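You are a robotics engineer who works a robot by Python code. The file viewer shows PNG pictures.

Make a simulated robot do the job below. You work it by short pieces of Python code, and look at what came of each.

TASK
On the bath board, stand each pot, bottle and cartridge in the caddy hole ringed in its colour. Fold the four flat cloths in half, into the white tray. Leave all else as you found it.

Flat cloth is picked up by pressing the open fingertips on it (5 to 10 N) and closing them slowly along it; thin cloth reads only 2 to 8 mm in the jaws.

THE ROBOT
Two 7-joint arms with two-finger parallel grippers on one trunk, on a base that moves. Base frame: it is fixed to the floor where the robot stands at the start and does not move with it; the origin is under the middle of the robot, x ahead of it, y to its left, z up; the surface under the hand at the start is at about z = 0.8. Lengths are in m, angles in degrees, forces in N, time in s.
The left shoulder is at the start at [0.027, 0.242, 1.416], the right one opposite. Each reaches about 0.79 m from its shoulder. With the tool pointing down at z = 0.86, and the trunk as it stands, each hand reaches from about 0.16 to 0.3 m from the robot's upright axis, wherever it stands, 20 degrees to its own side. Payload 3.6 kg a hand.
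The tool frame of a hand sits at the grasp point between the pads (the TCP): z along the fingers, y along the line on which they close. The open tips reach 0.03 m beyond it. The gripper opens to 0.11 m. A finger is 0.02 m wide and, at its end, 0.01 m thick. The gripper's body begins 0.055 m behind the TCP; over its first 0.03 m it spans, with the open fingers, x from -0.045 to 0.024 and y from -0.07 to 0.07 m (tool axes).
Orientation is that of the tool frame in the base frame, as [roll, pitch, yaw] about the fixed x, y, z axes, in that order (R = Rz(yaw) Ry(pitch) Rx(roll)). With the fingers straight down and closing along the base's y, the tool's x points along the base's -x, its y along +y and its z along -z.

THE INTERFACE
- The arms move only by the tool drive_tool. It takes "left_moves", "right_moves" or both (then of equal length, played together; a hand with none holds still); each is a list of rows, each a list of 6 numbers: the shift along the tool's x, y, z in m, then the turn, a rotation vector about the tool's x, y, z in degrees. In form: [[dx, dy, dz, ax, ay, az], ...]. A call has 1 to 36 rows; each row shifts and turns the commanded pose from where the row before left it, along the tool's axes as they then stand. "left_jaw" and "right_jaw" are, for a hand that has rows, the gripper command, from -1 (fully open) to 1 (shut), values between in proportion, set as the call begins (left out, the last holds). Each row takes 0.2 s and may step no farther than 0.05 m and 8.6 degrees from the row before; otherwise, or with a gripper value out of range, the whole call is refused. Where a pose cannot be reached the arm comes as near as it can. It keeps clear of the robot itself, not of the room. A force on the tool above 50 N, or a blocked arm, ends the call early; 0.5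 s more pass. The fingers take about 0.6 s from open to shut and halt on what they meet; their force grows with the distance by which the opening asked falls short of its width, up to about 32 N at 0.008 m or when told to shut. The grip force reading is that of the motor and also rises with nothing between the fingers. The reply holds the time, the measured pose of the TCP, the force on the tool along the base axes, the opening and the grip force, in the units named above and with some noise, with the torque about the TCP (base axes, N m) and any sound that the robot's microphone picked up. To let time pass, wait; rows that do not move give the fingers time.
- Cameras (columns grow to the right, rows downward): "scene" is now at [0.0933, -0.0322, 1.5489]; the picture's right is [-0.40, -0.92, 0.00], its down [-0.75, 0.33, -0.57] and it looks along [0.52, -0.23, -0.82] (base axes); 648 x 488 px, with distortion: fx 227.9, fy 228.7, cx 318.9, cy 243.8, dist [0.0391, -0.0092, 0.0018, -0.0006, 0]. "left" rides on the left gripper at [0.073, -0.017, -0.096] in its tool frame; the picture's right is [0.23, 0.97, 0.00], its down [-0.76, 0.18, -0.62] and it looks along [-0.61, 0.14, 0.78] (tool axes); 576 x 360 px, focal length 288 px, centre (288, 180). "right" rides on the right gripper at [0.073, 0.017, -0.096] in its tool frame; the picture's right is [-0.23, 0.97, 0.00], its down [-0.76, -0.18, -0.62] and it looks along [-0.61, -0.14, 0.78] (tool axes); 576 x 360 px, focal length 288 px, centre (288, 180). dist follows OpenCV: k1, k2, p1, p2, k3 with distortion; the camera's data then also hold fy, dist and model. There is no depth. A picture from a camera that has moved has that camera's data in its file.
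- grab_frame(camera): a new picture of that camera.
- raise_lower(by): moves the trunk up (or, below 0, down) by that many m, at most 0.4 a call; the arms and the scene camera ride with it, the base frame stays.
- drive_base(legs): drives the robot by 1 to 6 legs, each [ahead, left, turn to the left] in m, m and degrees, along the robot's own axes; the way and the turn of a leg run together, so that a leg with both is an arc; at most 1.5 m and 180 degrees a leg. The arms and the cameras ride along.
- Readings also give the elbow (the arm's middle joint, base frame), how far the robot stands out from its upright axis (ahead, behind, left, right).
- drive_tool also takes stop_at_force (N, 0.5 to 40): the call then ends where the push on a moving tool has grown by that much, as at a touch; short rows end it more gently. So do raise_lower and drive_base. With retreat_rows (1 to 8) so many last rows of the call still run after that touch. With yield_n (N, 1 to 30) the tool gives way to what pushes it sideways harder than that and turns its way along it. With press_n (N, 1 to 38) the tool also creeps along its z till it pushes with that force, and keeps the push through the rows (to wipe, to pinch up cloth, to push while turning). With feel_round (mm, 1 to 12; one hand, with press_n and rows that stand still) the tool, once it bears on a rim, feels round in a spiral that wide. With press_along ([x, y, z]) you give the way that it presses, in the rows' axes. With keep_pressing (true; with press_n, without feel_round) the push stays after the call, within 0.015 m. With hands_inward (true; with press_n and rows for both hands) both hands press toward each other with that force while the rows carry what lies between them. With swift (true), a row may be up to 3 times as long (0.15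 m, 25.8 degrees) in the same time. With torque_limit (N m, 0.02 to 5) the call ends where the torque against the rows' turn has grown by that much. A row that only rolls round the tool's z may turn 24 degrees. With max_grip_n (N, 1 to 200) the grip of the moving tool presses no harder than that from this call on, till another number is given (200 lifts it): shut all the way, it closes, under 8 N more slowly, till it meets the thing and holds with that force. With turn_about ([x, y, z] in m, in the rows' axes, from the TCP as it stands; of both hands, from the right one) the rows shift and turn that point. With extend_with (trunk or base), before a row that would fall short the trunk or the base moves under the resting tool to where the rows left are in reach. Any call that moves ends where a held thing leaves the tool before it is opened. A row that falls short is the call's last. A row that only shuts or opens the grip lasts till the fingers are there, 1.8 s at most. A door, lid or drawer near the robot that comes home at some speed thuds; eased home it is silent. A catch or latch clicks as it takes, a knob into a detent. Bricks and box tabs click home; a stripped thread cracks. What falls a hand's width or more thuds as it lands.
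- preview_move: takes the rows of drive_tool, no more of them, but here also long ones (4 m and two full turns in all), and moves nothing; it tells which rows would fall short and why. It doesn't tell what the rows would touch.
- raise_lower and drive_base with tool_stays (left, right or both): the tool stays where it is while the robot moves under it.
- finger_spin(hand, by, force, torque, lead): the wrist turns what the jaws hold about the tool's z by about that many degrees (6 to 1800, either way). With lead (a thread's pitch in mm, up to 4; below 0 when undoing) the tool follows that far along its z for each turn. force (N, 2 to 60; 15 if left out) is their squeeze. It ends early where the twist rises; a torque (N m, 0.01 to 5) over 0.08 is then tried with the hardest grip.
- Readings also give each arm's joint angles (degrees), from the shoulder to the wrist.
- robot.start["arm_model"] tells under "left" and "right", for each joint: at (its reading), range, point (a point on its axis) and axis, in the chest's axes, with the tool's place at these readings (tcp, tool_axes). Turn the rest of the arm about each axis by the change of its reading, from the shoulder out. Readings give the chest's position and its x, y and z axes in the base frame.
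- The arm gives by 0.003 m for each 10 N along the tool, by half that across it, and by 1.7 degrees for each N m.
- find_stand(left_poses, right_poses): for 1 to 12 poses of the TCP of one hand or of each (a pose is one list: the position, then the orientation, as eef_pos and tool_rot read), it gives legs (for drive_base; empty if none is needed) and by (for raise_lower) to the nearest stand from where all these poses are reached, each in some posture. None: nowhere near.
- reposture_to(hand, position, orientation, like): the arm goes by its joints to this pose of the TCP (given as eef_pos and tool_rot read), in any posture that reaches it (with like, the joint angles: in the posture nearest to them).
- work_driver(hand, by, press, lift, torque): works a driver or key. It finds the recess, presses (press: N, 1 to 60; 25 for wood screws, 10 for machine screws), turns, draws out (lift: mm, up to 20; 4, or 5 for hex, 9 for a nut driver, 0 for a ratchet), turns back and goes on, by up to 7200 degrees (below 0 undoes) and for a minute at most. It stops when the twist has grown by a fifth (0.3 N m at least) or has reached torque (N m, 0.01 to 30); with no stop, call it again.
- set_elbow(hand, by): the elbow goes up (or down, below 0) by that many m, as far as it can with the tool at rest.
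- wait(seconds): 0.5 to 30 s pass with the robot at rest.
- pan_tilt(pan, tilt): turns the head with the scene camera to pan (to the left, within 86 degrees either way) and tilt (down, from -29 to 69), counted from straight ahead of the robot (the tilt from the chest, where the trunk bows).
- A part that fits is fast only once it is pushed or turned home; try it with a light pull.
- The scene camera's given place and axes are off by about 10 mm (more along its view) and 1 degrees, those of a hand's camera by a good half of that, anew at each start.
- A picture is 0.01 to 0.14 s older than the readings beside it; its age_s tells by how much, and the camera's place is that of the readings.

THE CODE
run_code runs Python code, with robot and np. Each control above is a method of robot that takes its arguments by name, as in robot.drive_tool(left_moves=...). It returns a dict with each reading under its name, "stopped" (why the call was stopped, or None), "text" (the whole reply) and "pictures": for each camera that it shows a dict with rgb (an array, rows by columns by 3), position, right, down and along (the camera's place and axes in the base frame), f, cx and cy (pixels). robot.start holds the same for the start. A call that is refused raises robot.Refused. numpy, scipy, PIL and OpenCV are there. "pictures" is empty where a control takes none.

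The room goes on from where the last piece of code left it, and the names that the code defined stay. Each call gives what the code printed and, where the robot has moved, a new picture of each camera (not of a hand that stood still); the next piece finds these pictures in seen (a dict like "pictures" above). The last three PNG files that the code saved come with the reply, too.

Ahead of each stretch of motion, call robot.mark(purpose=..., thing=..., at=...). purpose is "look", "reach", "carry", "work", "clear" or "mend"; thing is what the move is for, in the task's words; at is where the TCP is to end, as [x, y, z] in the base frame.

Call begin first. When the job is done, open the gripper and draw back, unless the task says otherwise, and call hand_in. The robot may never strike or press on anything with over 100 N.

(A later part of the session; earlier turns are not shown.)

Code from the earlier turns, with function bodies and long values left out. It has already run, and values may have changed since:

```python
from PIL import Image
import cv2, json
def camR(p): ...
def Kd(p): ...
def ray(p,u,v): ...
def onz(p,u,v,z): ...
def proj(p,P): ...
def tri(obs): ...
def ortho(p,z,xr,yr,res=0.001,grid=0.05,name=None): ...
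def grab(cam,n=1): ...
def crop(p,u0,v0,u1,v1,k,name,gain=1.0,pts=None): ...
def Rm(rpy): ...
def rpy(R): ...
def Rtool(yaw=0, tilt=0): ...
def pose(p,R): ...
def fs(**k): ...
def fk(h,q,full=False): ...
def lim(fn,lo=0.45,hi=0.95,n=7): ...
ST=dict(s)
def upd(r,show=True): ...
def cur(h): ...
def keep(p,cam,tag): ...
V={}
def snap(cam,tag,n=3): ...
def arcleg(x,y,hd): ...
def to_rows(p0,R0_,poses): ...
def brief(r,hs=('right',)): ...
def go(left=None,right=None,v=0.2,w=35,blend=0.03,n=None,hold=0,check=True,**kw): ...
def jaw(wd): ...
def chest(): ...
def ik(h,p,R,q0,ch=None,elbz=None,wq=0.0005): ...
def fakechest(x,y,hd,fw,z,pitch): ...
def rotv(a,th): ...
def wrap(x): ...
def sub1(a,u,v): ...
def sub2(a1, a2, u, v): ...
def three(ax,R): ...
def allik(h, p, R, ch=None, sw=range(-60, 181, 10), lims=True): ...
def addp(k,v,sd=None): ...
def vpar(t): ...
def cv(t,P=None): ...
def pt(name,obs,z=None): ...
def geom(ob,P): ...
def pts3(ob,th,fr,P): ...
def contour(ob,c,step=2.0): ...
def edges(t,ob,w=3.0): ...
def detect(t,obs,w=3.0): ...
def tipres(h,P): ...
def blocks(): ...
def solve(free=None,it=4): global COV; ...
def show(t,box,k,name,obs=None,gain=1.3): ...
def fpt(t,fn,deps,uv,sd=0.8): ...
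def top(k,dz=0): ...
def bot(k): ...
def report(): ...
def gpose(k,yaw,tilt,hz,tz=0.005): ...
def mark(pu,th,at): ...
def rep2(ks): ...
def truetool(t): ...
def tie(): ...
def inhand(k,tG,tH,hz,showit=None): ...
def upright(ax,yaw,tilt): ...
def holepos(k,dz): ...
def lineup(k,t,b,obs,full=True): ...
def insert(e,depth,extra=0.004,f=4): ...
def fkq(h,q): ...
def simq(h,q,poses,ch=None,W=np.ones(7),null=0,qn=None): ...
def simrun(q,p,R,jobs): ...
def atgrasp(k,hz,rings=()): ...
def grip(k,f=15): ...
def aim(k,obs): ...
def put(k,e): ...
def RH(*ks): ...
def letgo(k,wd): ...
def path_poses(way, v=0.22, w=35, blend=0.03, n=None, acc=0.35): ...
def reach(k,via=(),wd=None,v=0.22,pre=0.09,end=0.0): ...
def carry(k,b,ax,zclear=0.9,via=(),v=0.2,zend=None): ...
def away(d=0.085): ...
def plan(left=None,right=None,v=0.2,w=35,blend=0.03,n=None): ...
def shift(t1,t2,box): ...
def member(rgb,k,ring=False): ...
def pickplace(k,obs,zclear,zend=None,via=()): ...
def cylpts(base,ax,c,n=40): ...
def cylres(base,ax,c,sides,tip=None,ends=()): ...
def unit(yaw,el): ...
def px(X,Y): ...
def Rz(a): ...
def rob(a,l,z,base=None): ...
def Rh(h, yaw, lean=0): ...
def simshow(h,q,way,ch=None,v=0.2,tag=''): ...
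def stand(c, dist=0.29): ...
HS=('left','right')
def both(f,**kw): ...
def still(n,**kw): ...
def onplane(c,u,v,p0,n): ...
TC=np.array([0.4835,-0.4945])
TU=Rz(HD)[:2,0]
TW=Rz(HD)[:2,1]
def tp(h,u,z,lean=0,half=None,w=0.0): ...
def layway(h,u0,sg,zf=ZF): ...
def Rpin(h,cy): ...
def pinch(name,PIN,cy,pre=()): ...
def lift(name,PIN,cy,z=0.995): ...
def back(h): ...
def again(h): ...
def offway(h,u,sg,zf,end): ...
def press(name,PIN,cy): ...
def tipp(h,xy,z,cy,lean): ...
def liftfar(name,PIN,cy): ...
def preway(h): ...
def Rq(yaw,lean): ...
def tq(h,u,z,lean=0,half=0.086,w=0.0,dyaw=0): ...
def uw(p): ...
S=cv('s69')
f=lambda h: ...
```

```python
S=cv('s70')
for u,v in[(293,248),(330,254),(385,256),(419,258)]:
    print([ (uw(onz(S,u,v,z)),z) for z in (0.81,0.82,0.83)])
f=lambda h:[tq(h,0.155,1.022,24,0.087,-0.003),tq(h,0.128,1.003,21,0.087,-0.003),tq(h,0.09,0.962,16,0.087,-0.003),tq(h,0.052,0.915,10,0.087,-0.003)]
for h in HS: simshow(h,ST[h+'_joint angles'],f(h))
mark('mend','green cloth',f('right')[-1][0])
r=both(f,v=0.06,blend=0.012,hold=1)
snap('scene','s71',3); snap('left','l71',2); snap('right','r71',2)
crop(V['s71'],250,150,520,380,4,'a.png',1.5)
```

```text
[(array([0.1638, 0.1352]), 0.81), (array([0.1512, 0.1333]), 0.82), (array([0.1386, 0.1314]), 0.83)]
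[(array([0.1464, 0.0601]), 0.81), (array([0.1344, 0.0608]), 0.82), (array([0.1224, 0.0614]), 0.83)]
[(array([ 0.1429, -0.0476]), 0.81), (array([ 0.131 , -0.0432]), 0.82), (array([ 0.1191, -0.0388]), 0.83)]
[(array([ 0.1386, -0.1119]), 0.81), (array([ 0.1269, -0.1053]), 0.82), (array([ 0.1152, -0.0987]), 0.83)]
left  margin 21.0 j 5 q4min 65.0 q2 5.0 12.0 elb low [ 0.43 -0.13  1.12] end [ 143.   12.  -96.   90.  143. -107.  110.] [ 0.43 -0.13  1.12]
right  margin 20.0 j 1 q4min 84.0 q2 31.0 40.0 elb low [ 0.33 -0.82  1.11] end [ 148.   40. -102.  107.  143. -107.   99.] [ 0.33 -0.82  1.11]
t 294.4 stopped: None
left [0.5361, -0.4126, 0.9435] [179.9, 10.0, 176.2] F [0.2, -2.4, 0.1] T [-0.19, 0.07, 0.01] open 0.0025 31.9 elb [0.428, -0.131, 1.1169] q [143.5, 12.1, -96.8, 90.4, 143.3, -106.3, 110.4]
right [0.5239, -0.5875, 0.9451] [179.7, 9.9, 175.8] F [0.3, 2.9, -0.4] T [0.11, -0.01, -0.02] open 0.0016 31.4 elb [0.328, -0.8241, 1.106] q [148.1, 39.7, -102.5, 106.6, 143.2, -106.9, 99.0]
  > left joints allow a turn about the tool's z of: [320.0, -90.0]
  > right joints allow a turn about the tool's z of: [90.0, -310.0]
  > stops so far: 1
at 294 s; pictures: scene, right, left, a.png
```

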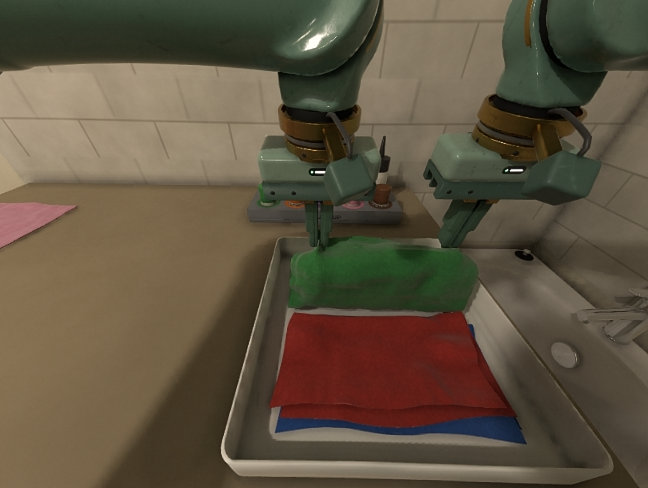

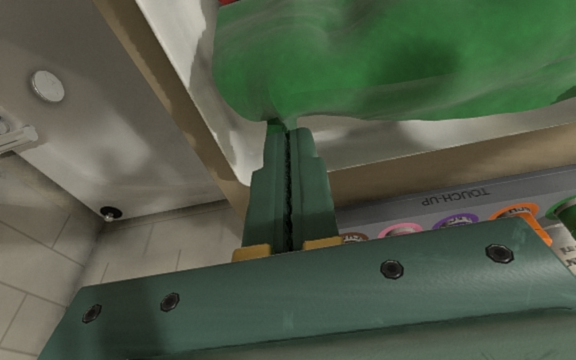

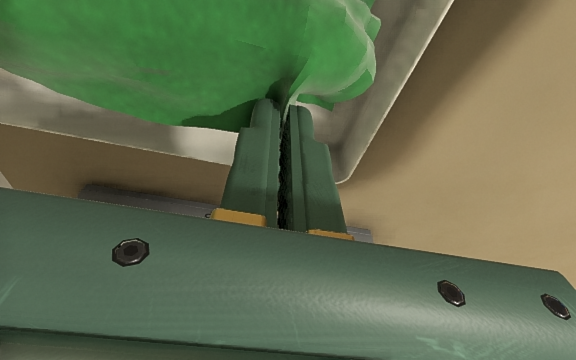

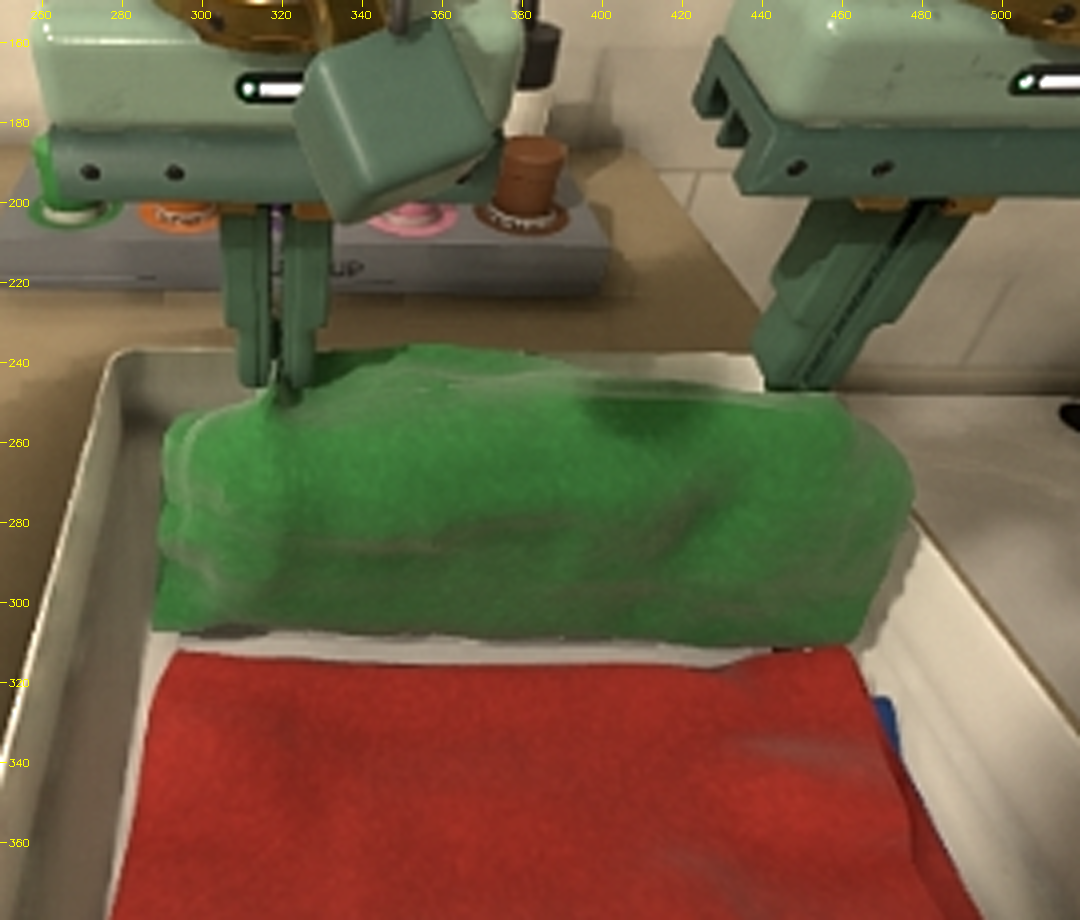

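```python
snap('left','l72',4); snap('right','r72',4)
crop(V['l72'],240,0,440,200,5,'a.png',1.3)
crop(V['r72'],170,0,370,200,5,'b.png',1.3)
S=cv('s71')
for u,v in[(288,306),(340,307),(400,308),(440,311),(463,309)]:
    print([ (uw(onz(S,u,v,z)),z) for z in (0.807,0.815)])
L=cv('l72');Rr=cv('r72')
for u_ in (0.08,0.10,0.12,0.14):
    print(u_,proj(L,np.r_[TC+u_*TU+0.125*TW,0.807]).round(0),proj(Rr,np.r_[TC+u_*TU-0.122*TW,0.807]).round(0))
```

```text
[(array([0.0231, 0.1284]), 0.807), (array([0.017 , 0.1271]), 0.815)]
[(array([0.0227, 0.0476]), 0.807), (array([0.0166, 0.0485]), 0.815)]
[(array([ 0.0232, -0.0449]), 0.807), (array([ 0.017 , -0.0415]), 0.815)]
[(array([ 0.0195, -0.1041]), 0.807), (array([ 0.0135, -0.099 ]), 0.815)]
[(array([ 0.0243, -0.1406]), 0.807), (array([ 0.0182, -0.1346]), 0.815)]
0.08 [[330.  84.]] [[254.  94.]]
0.1 [[322. 105.]] [[261. 112.]]
0.12 [[315. 123.]] [[268. 129.]]
0.14 [[309. 140.]] [[273. 144.]]
at 294 s; pictures: a.png, b.png
```

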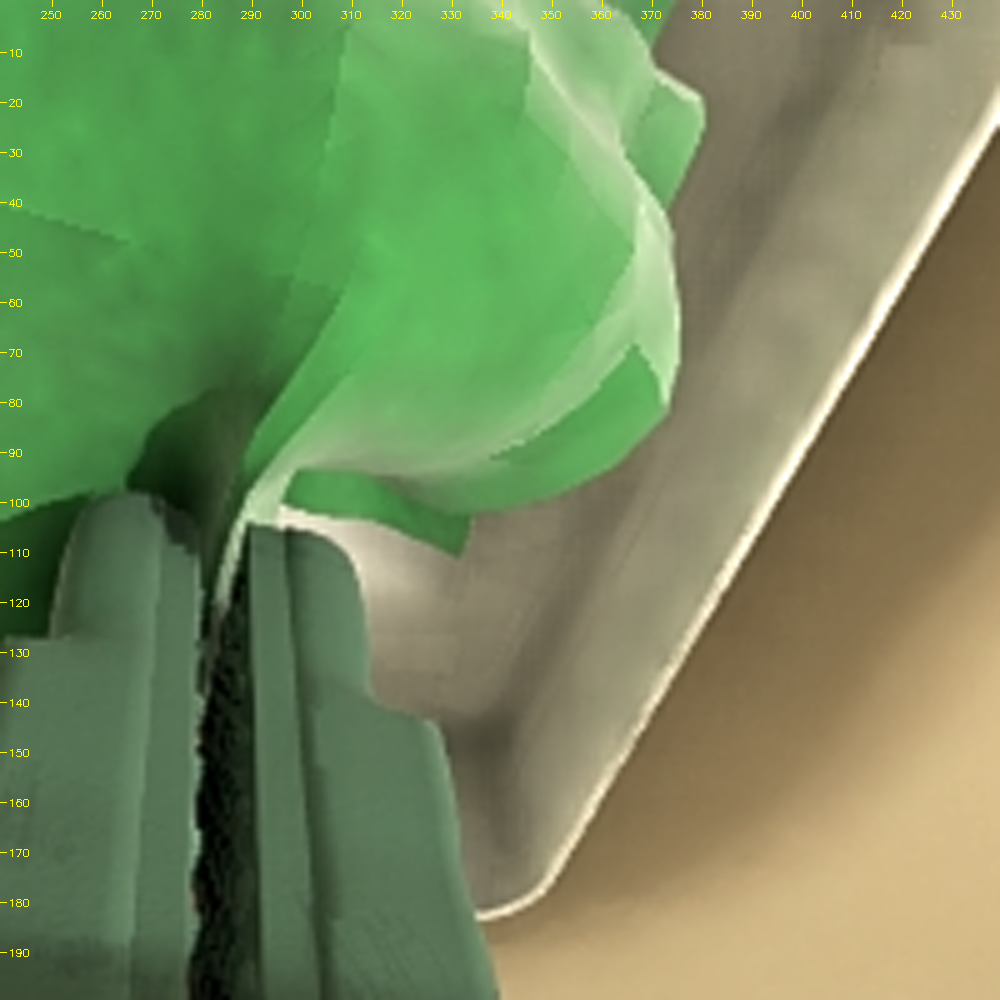

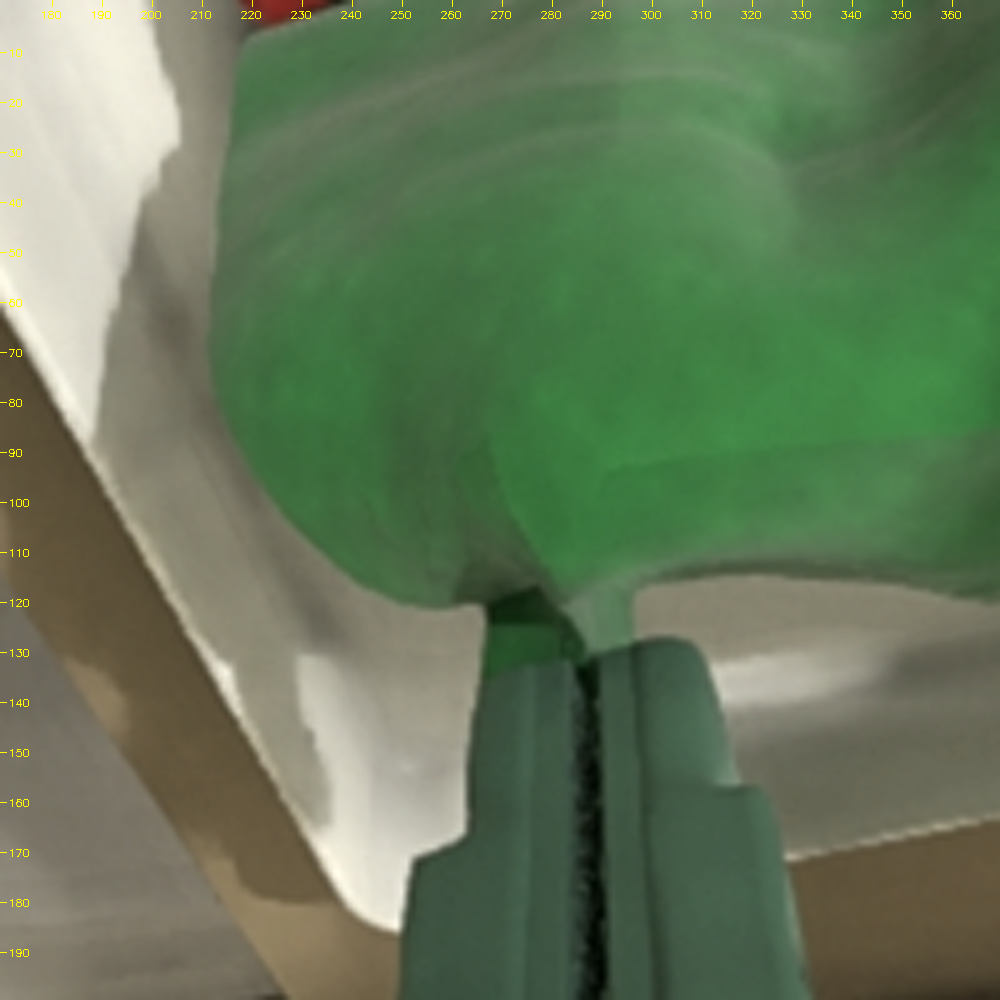

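```python
f=lambda h:[tq(h,0.075,0.913,8,0.086,-0.003),tq(h,0.098,0.892,5,0.086,-0.003)]
mark('mend','green cloth',f('right')[-1][0])
r=both(f,v=0.05,blend=0.012,hold=1)
snap('scene','s73',3); snap('left','l73',3); snap('right','r73',3)
crop(V['s73'],250,150,520,380,4,'a.png',1.5)
crop(V['l73'],240,0,440,200,4,'b.png',1.3)
crop(V['r73'],170,0,370,200,4,'c.png',1.3)
L=cv('l73');Rr=cv('r73')
for u_ in (0.08,0.10,0.12,0.14):
    print(u_,proj(L,np.r_[TC+u_*TU+0.133*TW,0.807]).round(0),proj(Rr,np.r_[TC+u_*TU-0.118*TW,0.807]).round(0))
```

```text
t 296.1 stopped: None
left [0.5842, -0.419, 0.9228] [-180.0, 5.4, 175.8] F [0.0, 0.0, 0.2] T [-0.09, 0.01, 0.0] open 0.0025 31.8 elb [0.443, -0.156, 1.089] q [137.5, 7.7, -97.4, 75.3, 144.5, -109.7, 101.3]
right [0.5721, -0.5903, 0.9219] [-179.6, 5.4, 176.4] F [-0.1, 0.4, -0.1] T [0.01, -0.03, 0.03] open 0.0016 31.9 elb [0.3581, -0.8, 1.089] q [141.8, 34.1, -103.2, 92.8, 143.6, -108.8, 91.2]
  > left joints allow a turn about the tool's z of: [310.0, -90.0]
  > right joints allow a turn about the tool's z of: [110.0, -300.0]
  > stops so far: 1
0.08 [[367.  52.]] [[241.  61.]]
0.1 [[355.  80.]] [[250.  87.]]
0.12 [[345. 104.]] [[258. 110.]]
0.14 [[336. 126.]] [[266. 130.]]
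at 296 s; pictures: scene, right, left, a.png, b.png, c.png
```

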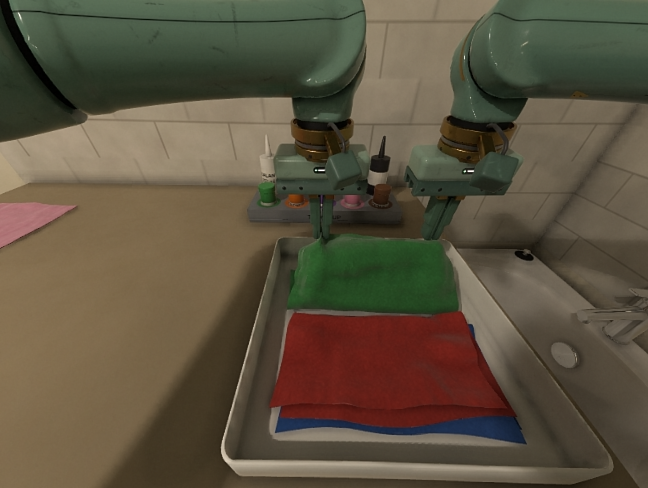

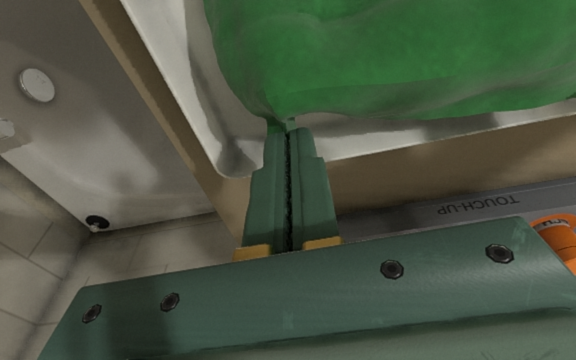

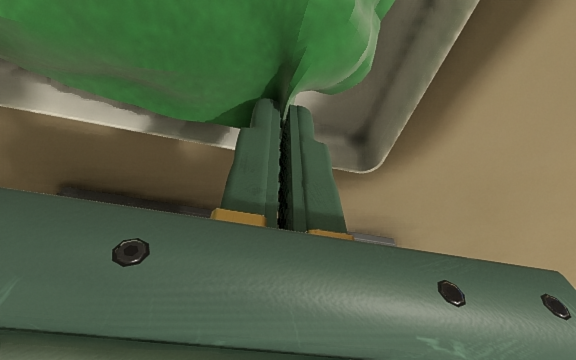

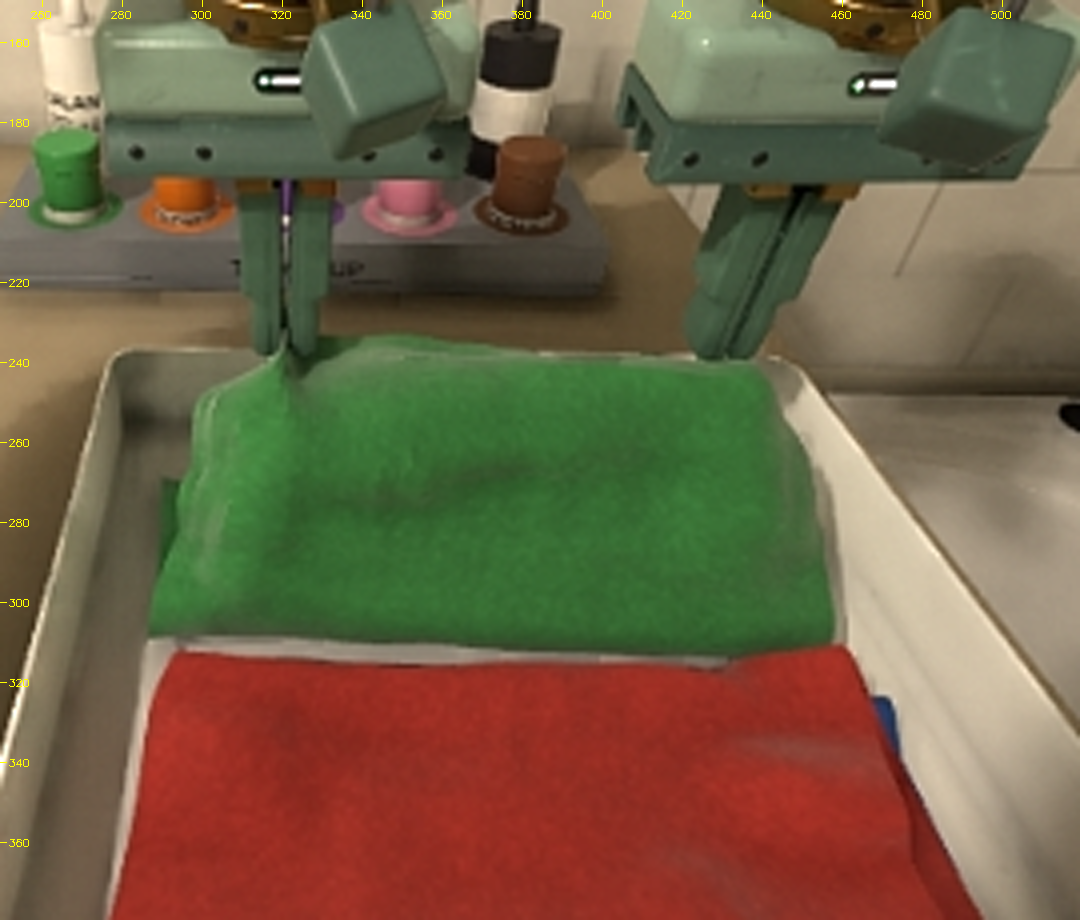

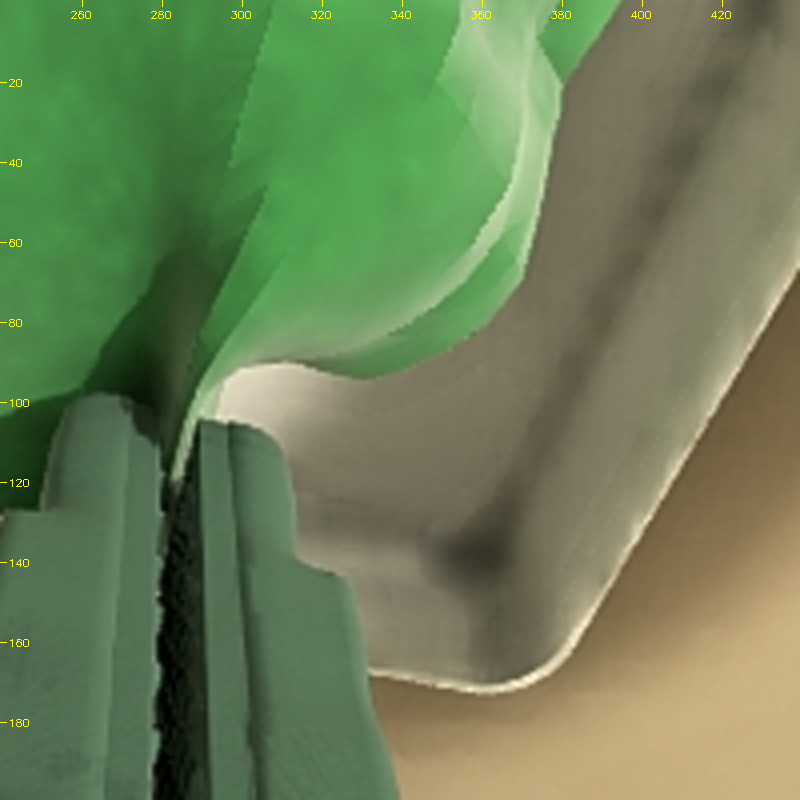

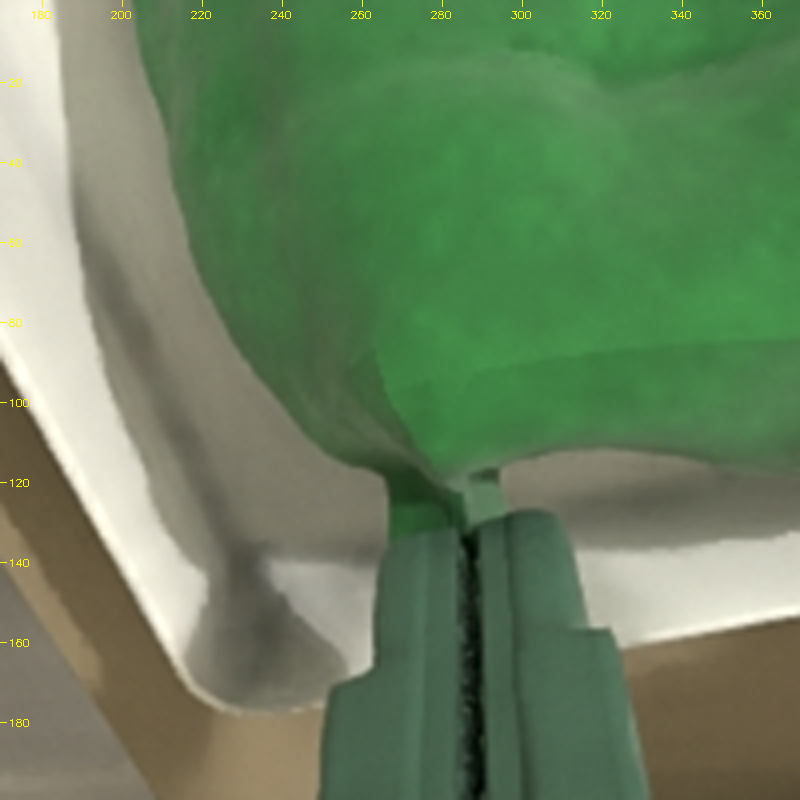

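```python
f=lambda h:[tq(h,0.115,0.96,14,0.086,-0.004),tq(h,0.14,1.03,22,0.086,-0.005),tq(h,0.176,1.038,25,0.086,-0.006)+(0.04,0.05)]
for h in HS: simshow(h,ST[h+'_joint angles'],f(h))
mark('mend','green cloth',f('right')[-1][0])
r=both(f,v=0.09,blend=0.012,hold=2)
snap('scene','s74',2)
crop(V['s74'],250,100,500,330,4,'a.png',1.5)
```

```text
left  margin 21.0 j 5 q4min 51.0 q2 -1.0 6.0 elb low [ 0.42 -0.16  1.13] end [ 147.   -1.  -92.   51.  136. -114.   90.] [ 0.41 -0.2   1.13]
right  margin 18.0 j 1 q4min 74.0 q2 27.0 33.0 elb low [ 0.34 -0.79  1.12] end [ 149.   27.  -96.   74.  136. -112.   83.] [ 0.35 -0.77  1.13]
t 298.7 stopped: None
left [0.6523, -0.4262, 1.0647] [179.8, 24.7, 175.9] F [0.0, 0.2, -0.1] T [-0.08, 0.01, -0.03] open 0.0025 31.9 elb [0.4129, -0.2019, 1.1351] q [146.9, -1.0, -92.5, 50.9, 136.2, -114.5, 89.4]
right [0.6407, -0.5978, 1.0645] [-179.7, 24.7, 176.1] F [-0.3, 0.2, -0.4] T [-0.02, -0.08, 0.01] open 0.0016 32.4 elb [0.3531, -0.764, 1.1329] q [149.6, 27.0, -96.7, 73.2, 136.4, -112.0, 82.5]
  > left joints allow a turn about the tool's z of: [280.0, -100.0]
  > right joints allow a turn about the tool's z of: [110.0, -280.0]
  > stops so far: 1
at 299 s; pictures: scene, right, left, a.png
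```

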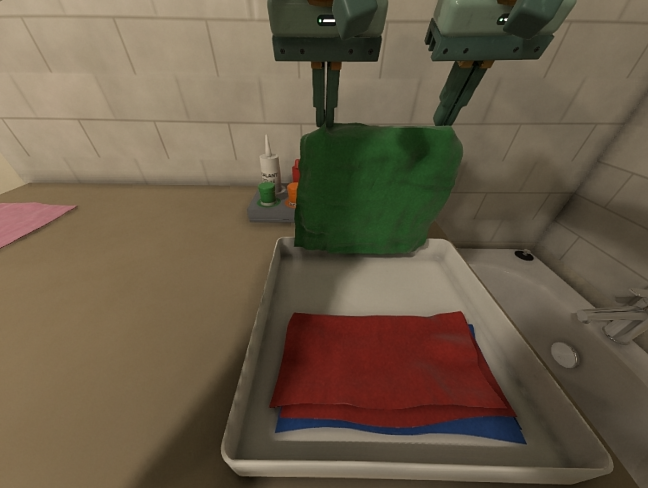

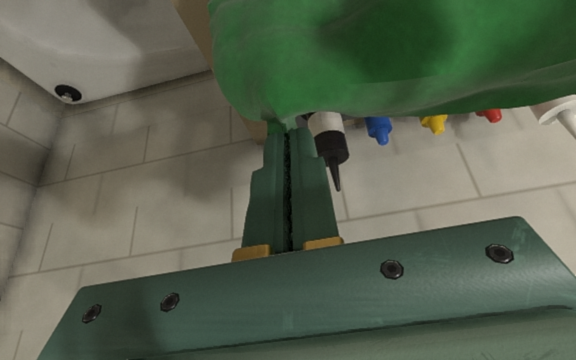

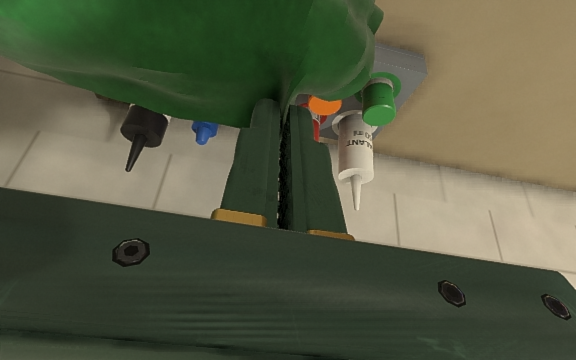

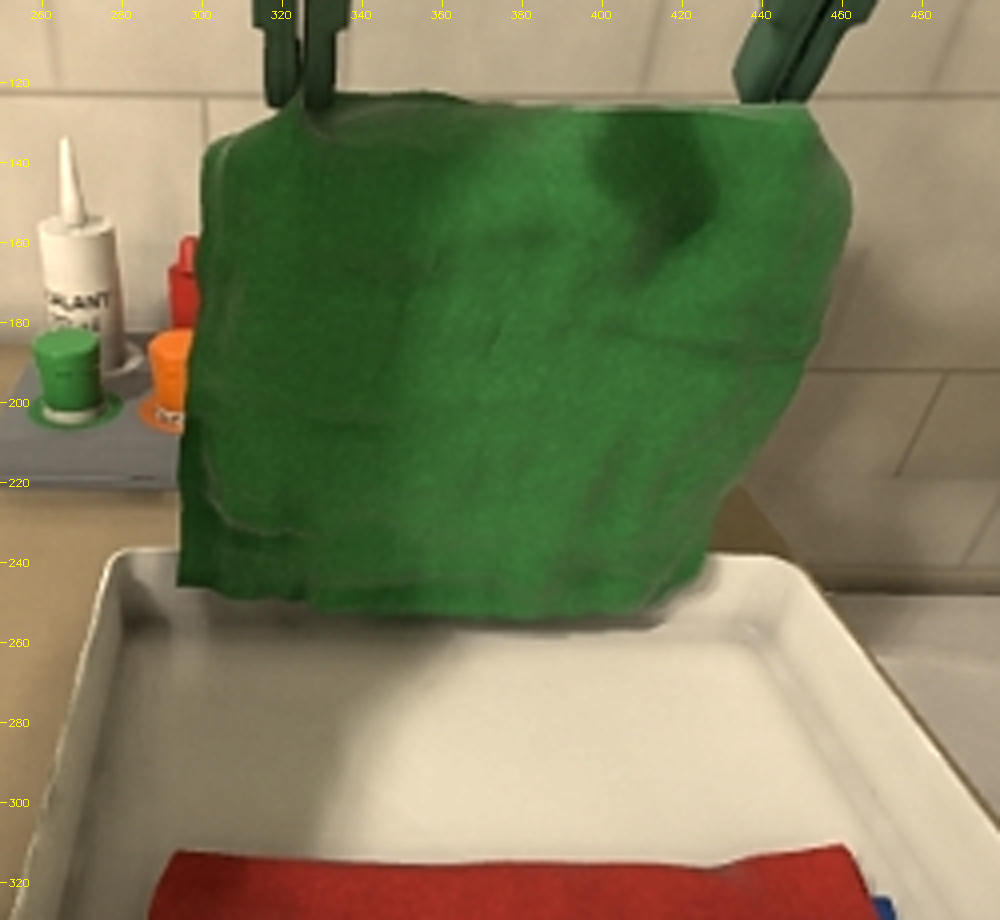

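```python
f=lambda h:[tq(h,0.170,1.021,24,0.086,-0.006),tq(h,0.150,1.002,21,0.086,-0.006),tq(h,0.114,0.962,16,0.086,-0.006),tq(h,0.076,0.915,10,0.086,-0.006)]
mark('mend','green cloth',f('right')[-1][0])
r=both(f,v=0.06,blend=0.012,hold=1)
snap('scene','s75',3); snap('left','l75',3); snap('right','r75',3)
crop(V['s75'],250,150,520,380,4,'a.png',1.5)
crop(V['l75'],240,0,440,200,4,'b.png',1.3)
crop(V['r75'],170,0,370,200,4,'c.png',1.3)
L=cv('l75');Rr=cv('r75')
for u_ in (0.08,0.10,0.12,0.14):
    print(u_,proj(L,np.r_[TC+u_*TU+0.128*TW,0.807]).round(0),proj(Rr,np.r_[TC+u_*TU-0.122*TW,0.807]).round(0))
```

```text
t 302.4 stopped: None
left [0.5607, -0.4198, 0.9448] [180.0, 9.9, 176.1] F [0.4, 0.6, 0.2] T [-0.1, 0.07, -0.02] open 0.0025 32.1 elb [0.4329, -0.145, 1.1101] q [141.9, 9.7, -96.9, 83.3, 142.9, -107.6, 106.5]
right [0.5476, -0.5904, 0.944] [179.8, 10.2, 175.9] F [-0.2, 0.0, -0.4] T [0.02, -0.05, 0.04] open 0.0016 32.0 elb [0.338, -0.8169, 1.102] q [146.1, 37.9, -102.3, 101.3, 141.8, -107.1, 95.7]
  > left joints allow a turn about the tool's z of: [320.0, -90.0]
  > right joints allow a turn about the tool's z of: [100.0, -310.0]
  > stops so far: 1
0.08 [[352.  57.]] [[245.  67.]]
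0.1 [[342.  81.]] [[253.  89.]]
0.12 [[333. 102.]] [[260. 108.]]
0.14 [[326. 121.]] [[267. 125.]]
at 302 s; pictures: scene, right, left, a.png, b.png, c.png
```

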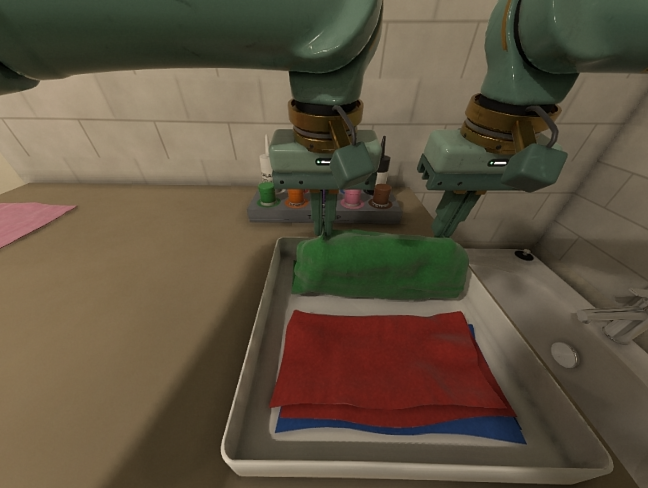

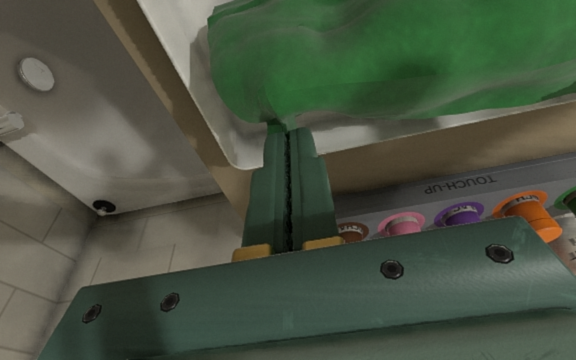

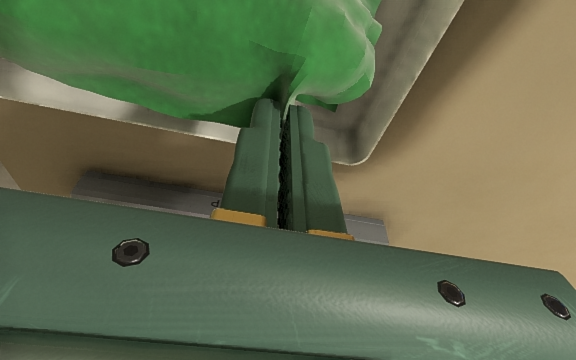

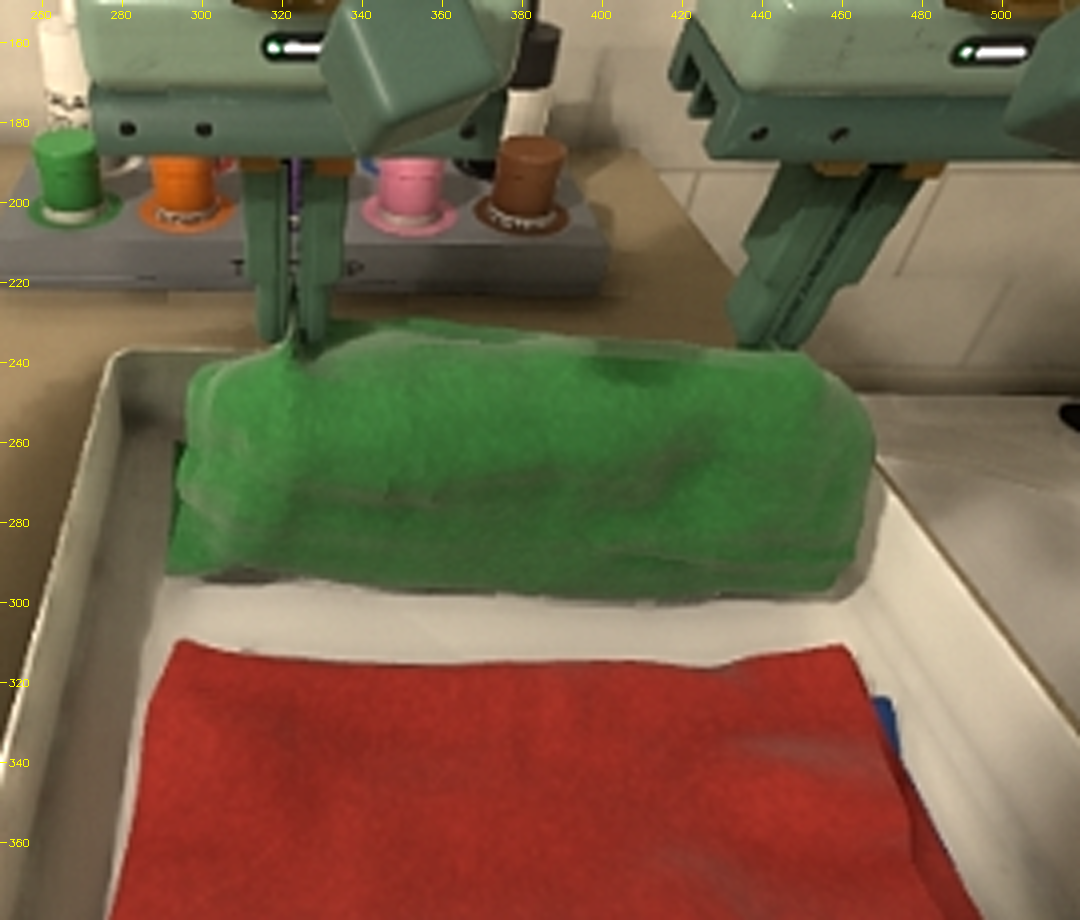

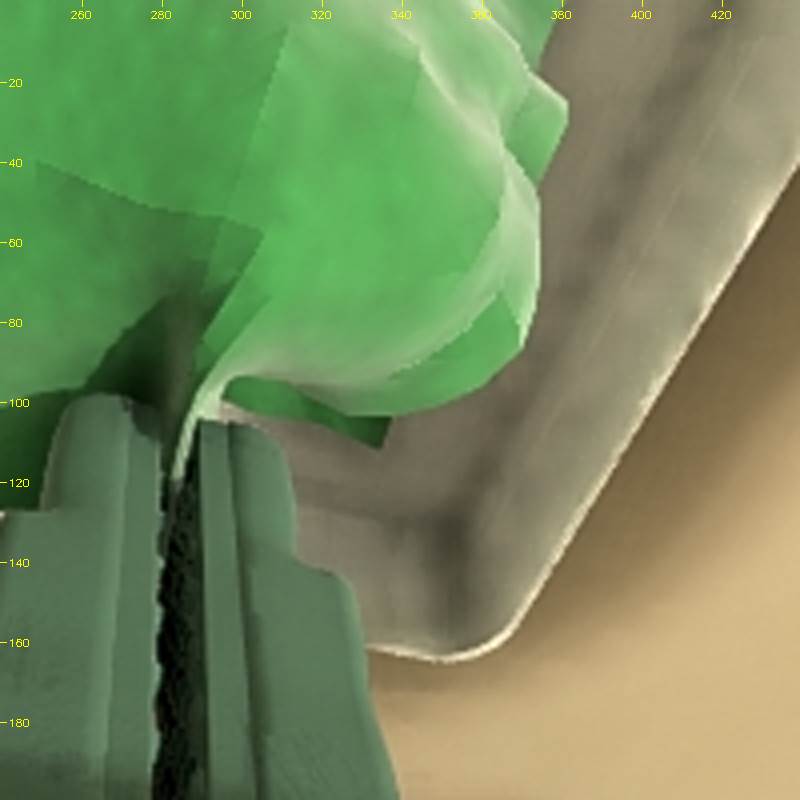

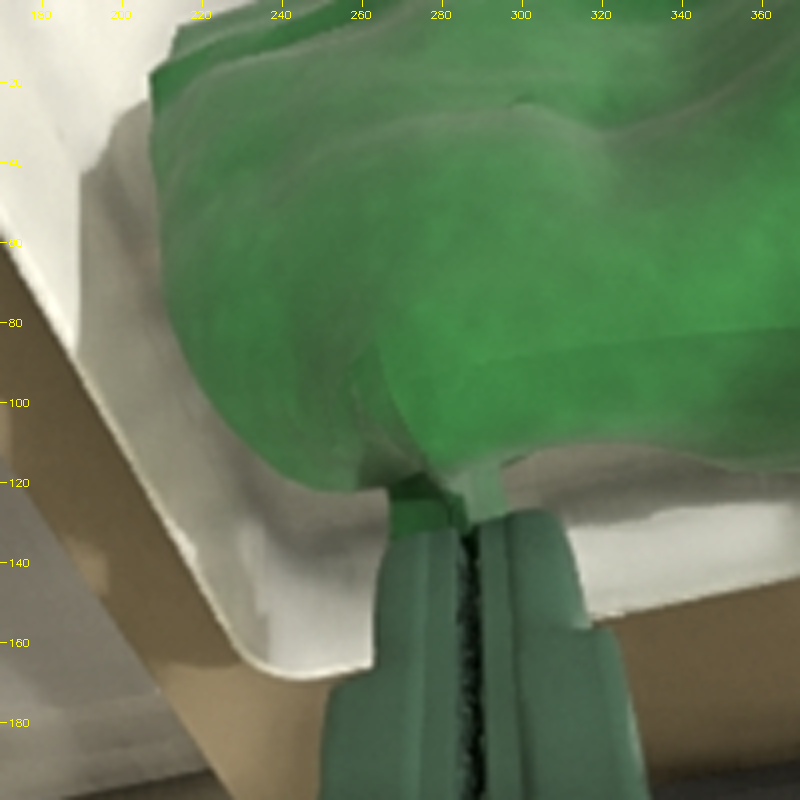

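```python
f=lambda h:[tq(h,0.052,0.884,6,0.086,-0.003)+(0.03,),tq(h,0.086,0.874,4,0.086,-0.001),tq(h,0.107,0.848,2,0.086,0.0),tq(h,0.115,0.824,0,0.086,0.001)]
for h in HS: simshow(h,ST[h+'_joint angles'],f(h))
mark('mend','green cloth',f('right')[-1][0])
r=both(f,v=0.05,blend=0.008,hold=1)
snap('scene','s76',3); snap('left','l76',3); snap('right','r76',3)
ortho(cv('s76'),0.812,(0.44,0.68),(-0.70,-0.30),0.0004,name='a.png')
Image.fromarray(cv2.resize(V['l76']['rgb'],None,fx=2,fy=2,interpolation=cv2.INTER_CUBIC)).save('b.png')
Image.fromarray(cv2.resize(V['r76']['rgb'],None,fx=2,fy=2,interpolation=cv2.INTER_CUBIC)).save('c.png')
```

```text
left  margin 21.0 j 5 q4min 69.0 q2 6.0 11.0 elb low [ 0.46 -0.17  1.04] end [ 129.    6.  -99.   69.  141. -108.   96.] [ 0.46 -0.17  1.04]
right  margin 22.0 j 5 q4min 87.0 q2 31.0 38.0 elb low [ 0.38 -0.79  1.05] end [ 133.   31. -104.   87.  140. -105.   87.] [ 0.38 -0.79  1.05]
t 305.7 stopped: None
left [0.6038, -0.416, 0.8542] [180.0, 0.2, 176.0] F [0.0, 0.4, 0.1] T [-0.1, 0.0, 0.01] open 0.0025 31.8 elb [0.4579, -0.1651, 1.0439] q [128.9, 6.3, -99.2, 69.8, 141.0, -107.3, 95.9]
right [0.5921, -0.5871, 0.8539] [179.7, 0.1, 175.8] F [-0.2, 0.1, -0.3] T [0.05, -0.03, 0.04] open 0.0016 32.4 elb [0.3821, -0.7879, 1.0508] q [132.8, 31.3, -104.2, 86.8, 139.8, -105.1, 86.6]
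  > left joints allow a turn about the tool's z of: [300.0, -100.0]
  > right joints allow a turn about the tool's z of: [110.0, -300.0]
  > stops so far: 1
at 306 s; pictures: scene, right, left, a.png, b.png, c.png
```

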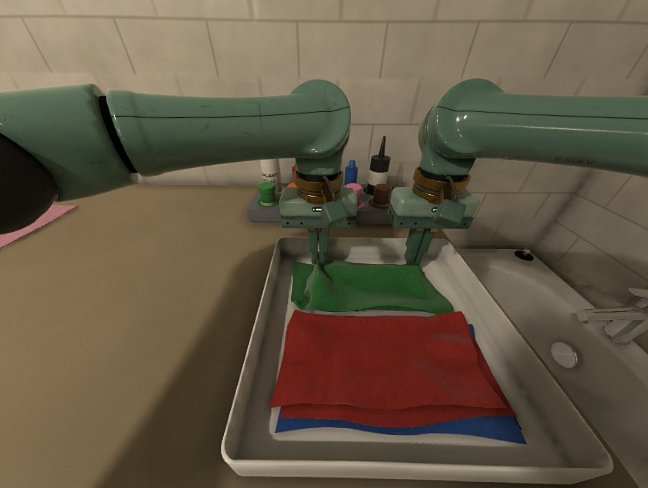

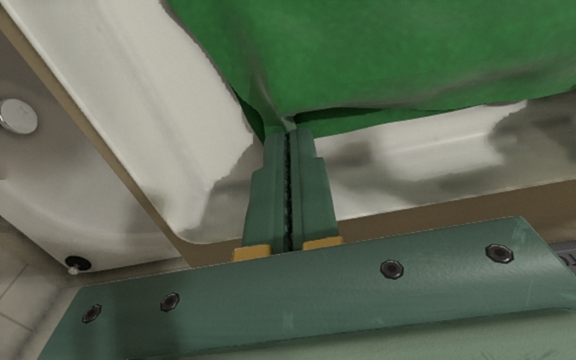

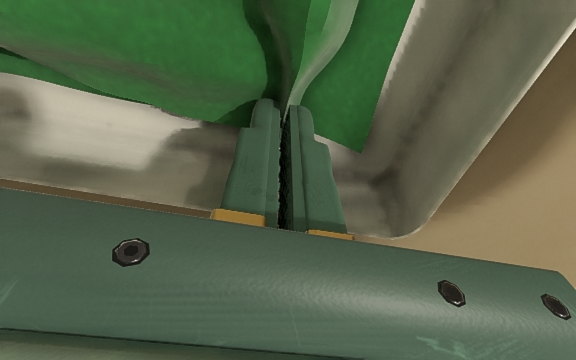

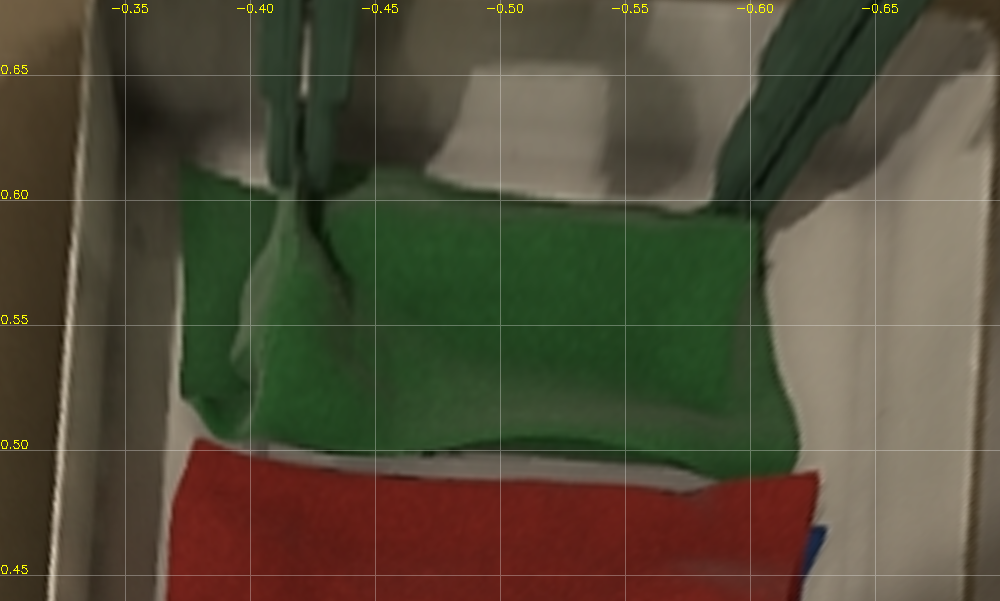

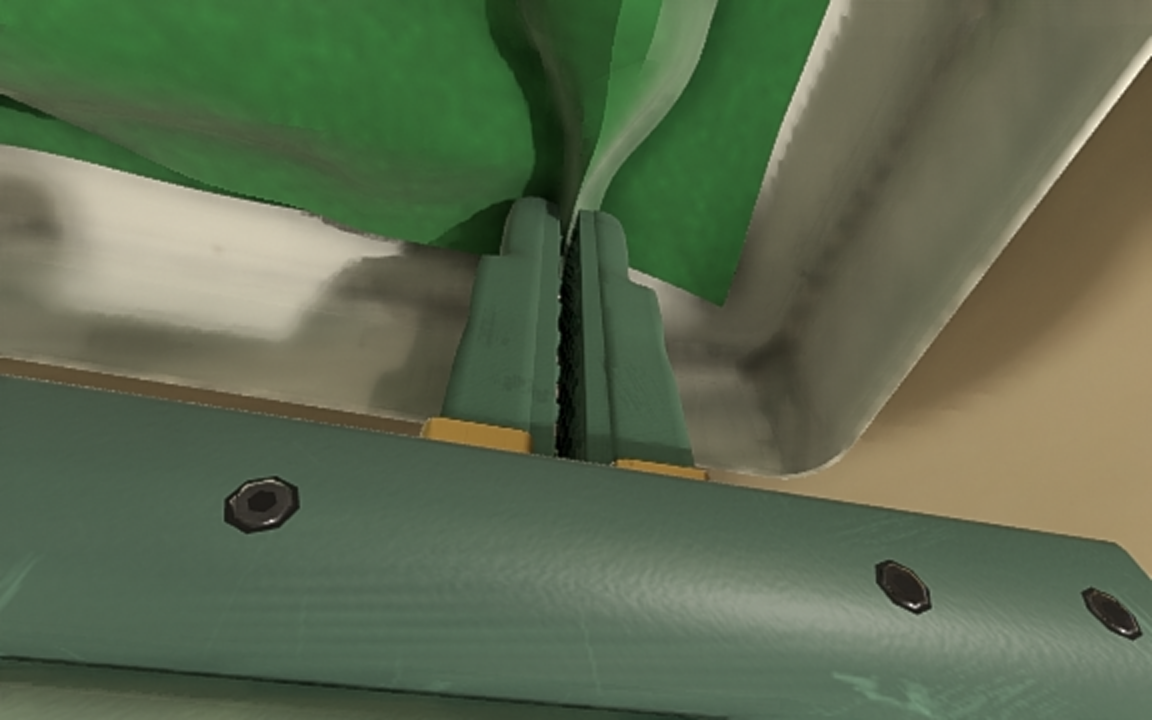

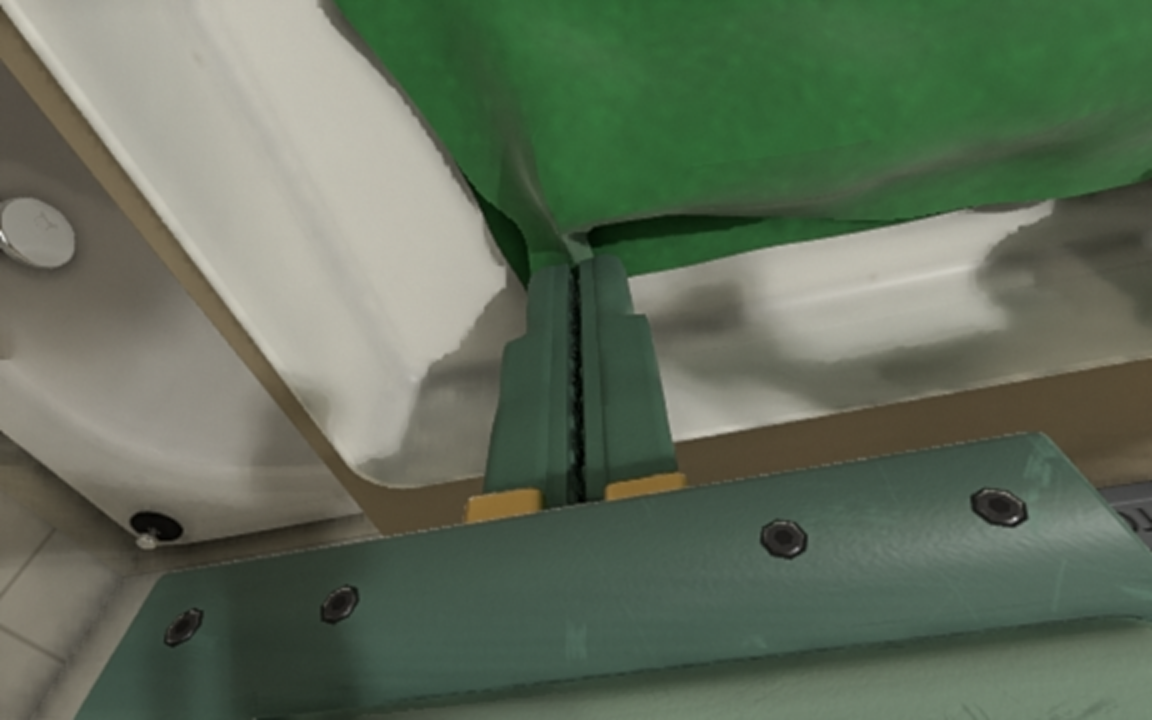

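```python
mark('mend','green cloth',tq('right',0.116,0.815,0,0.086,0.003)[0])
r=both(lambda h:[tq(h,0.116,0.815,0,0.086,0.003)],v=0.04)
mark('clear','green cloth',tq('right',0.116,0.85,0,0.096,0.003)[0])
r=go(left=[tq('left',0.116,0.816,0,0.099,0.003,),tq('left',0.116,0.85,0,0.103,0.003)],right=[tq('right',0.116,0.816,0,0.096,0.003),tq('right',0.116,0.85,0,0.098,0.003)],v=0.035,blend=0.004,left_jaw=jaw(0.03),right_jaw=jaw(0.024))
snap('scene','s77',3); snap('left','l77',3); snap('right','r77',3)
ortho(cv('s77'),0.812,(0.44,0.68),(-0.70,-0.30),0.0004,name='a.png')
Image.fromarray(cv2.resize(V['l77']['rgb'],None,fx=2,fy=2,interpolation=cv2.INTER_CUBIC)).save('b.png')
Image.fromarray(cv2.resize(V['r77']['rgb'],None,fx=2,fy=2,interpolation=cv2.INTER_CUBIC)).save('c.png')
```

```text
t 306.4 stopped: None
left [0.6056, -0.4141, 0.8449] [180.0, 0.2, 176.0] F [0.3, 0.1, 0.3] T [-0.13, 0.05, 0.01] open 0.0025 31.9 elb [0.4601, -0.1629, 1.0379] q [127.9, 6.7, -99.3, 70.2, 139.7, -106.4, 95.5]
right [0.5942, -0.586, 0.8456] [-179.8, 0.0, 175.8] F [-0.1, 0.3, -0.1] T [0.06, -0.01, 0.04] open 0.0016 32.1 elb [0.385, -0.786, 1.0467] q [131.9, 30.8, -104.5, 86.6, 138.7, -104.5, 86.6]
  > left joints allow a turn about the tool's z of: [300.0, -100.0]
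  > right joints allow a turn about the tool's z of: [110.0, -300.0]
  > stops so far: 1
t 308.2 stopped: None
left [0.6066, -0.3968, 0.8798] [180.0, -0.4, 176.0] F [0.4, 0.5, 0.1] T [-0.07, 0.07, -0.01] open 0.0306 0.0 elb [0.4551, -0.151, 1.057] q [131.6, 8.8, -98.8, 70.0, 145.0, -110.8, 95.6]
right [0.592, -0.5965, 0.8798] [-179.9, 0.0, 176.4] F [-0.1, -0.1, -0.6] T [0.02, -0.01, 0.01] open 0.0237 0.1 elb [0.3761, -0.79, 1.0639] q [135.7, 31.7, -104.2, 85.5, 143.7, -108.9, 86.2]
  > left joints allow a turn about the tool's z of: [300.0, -90.0]
  > right joints allow a turn about the tool's z of: [110.0, -300.0]
  > stops so far: 1
at 308 s; pictures: scene, right, left, a.png, b.png, c.png
```

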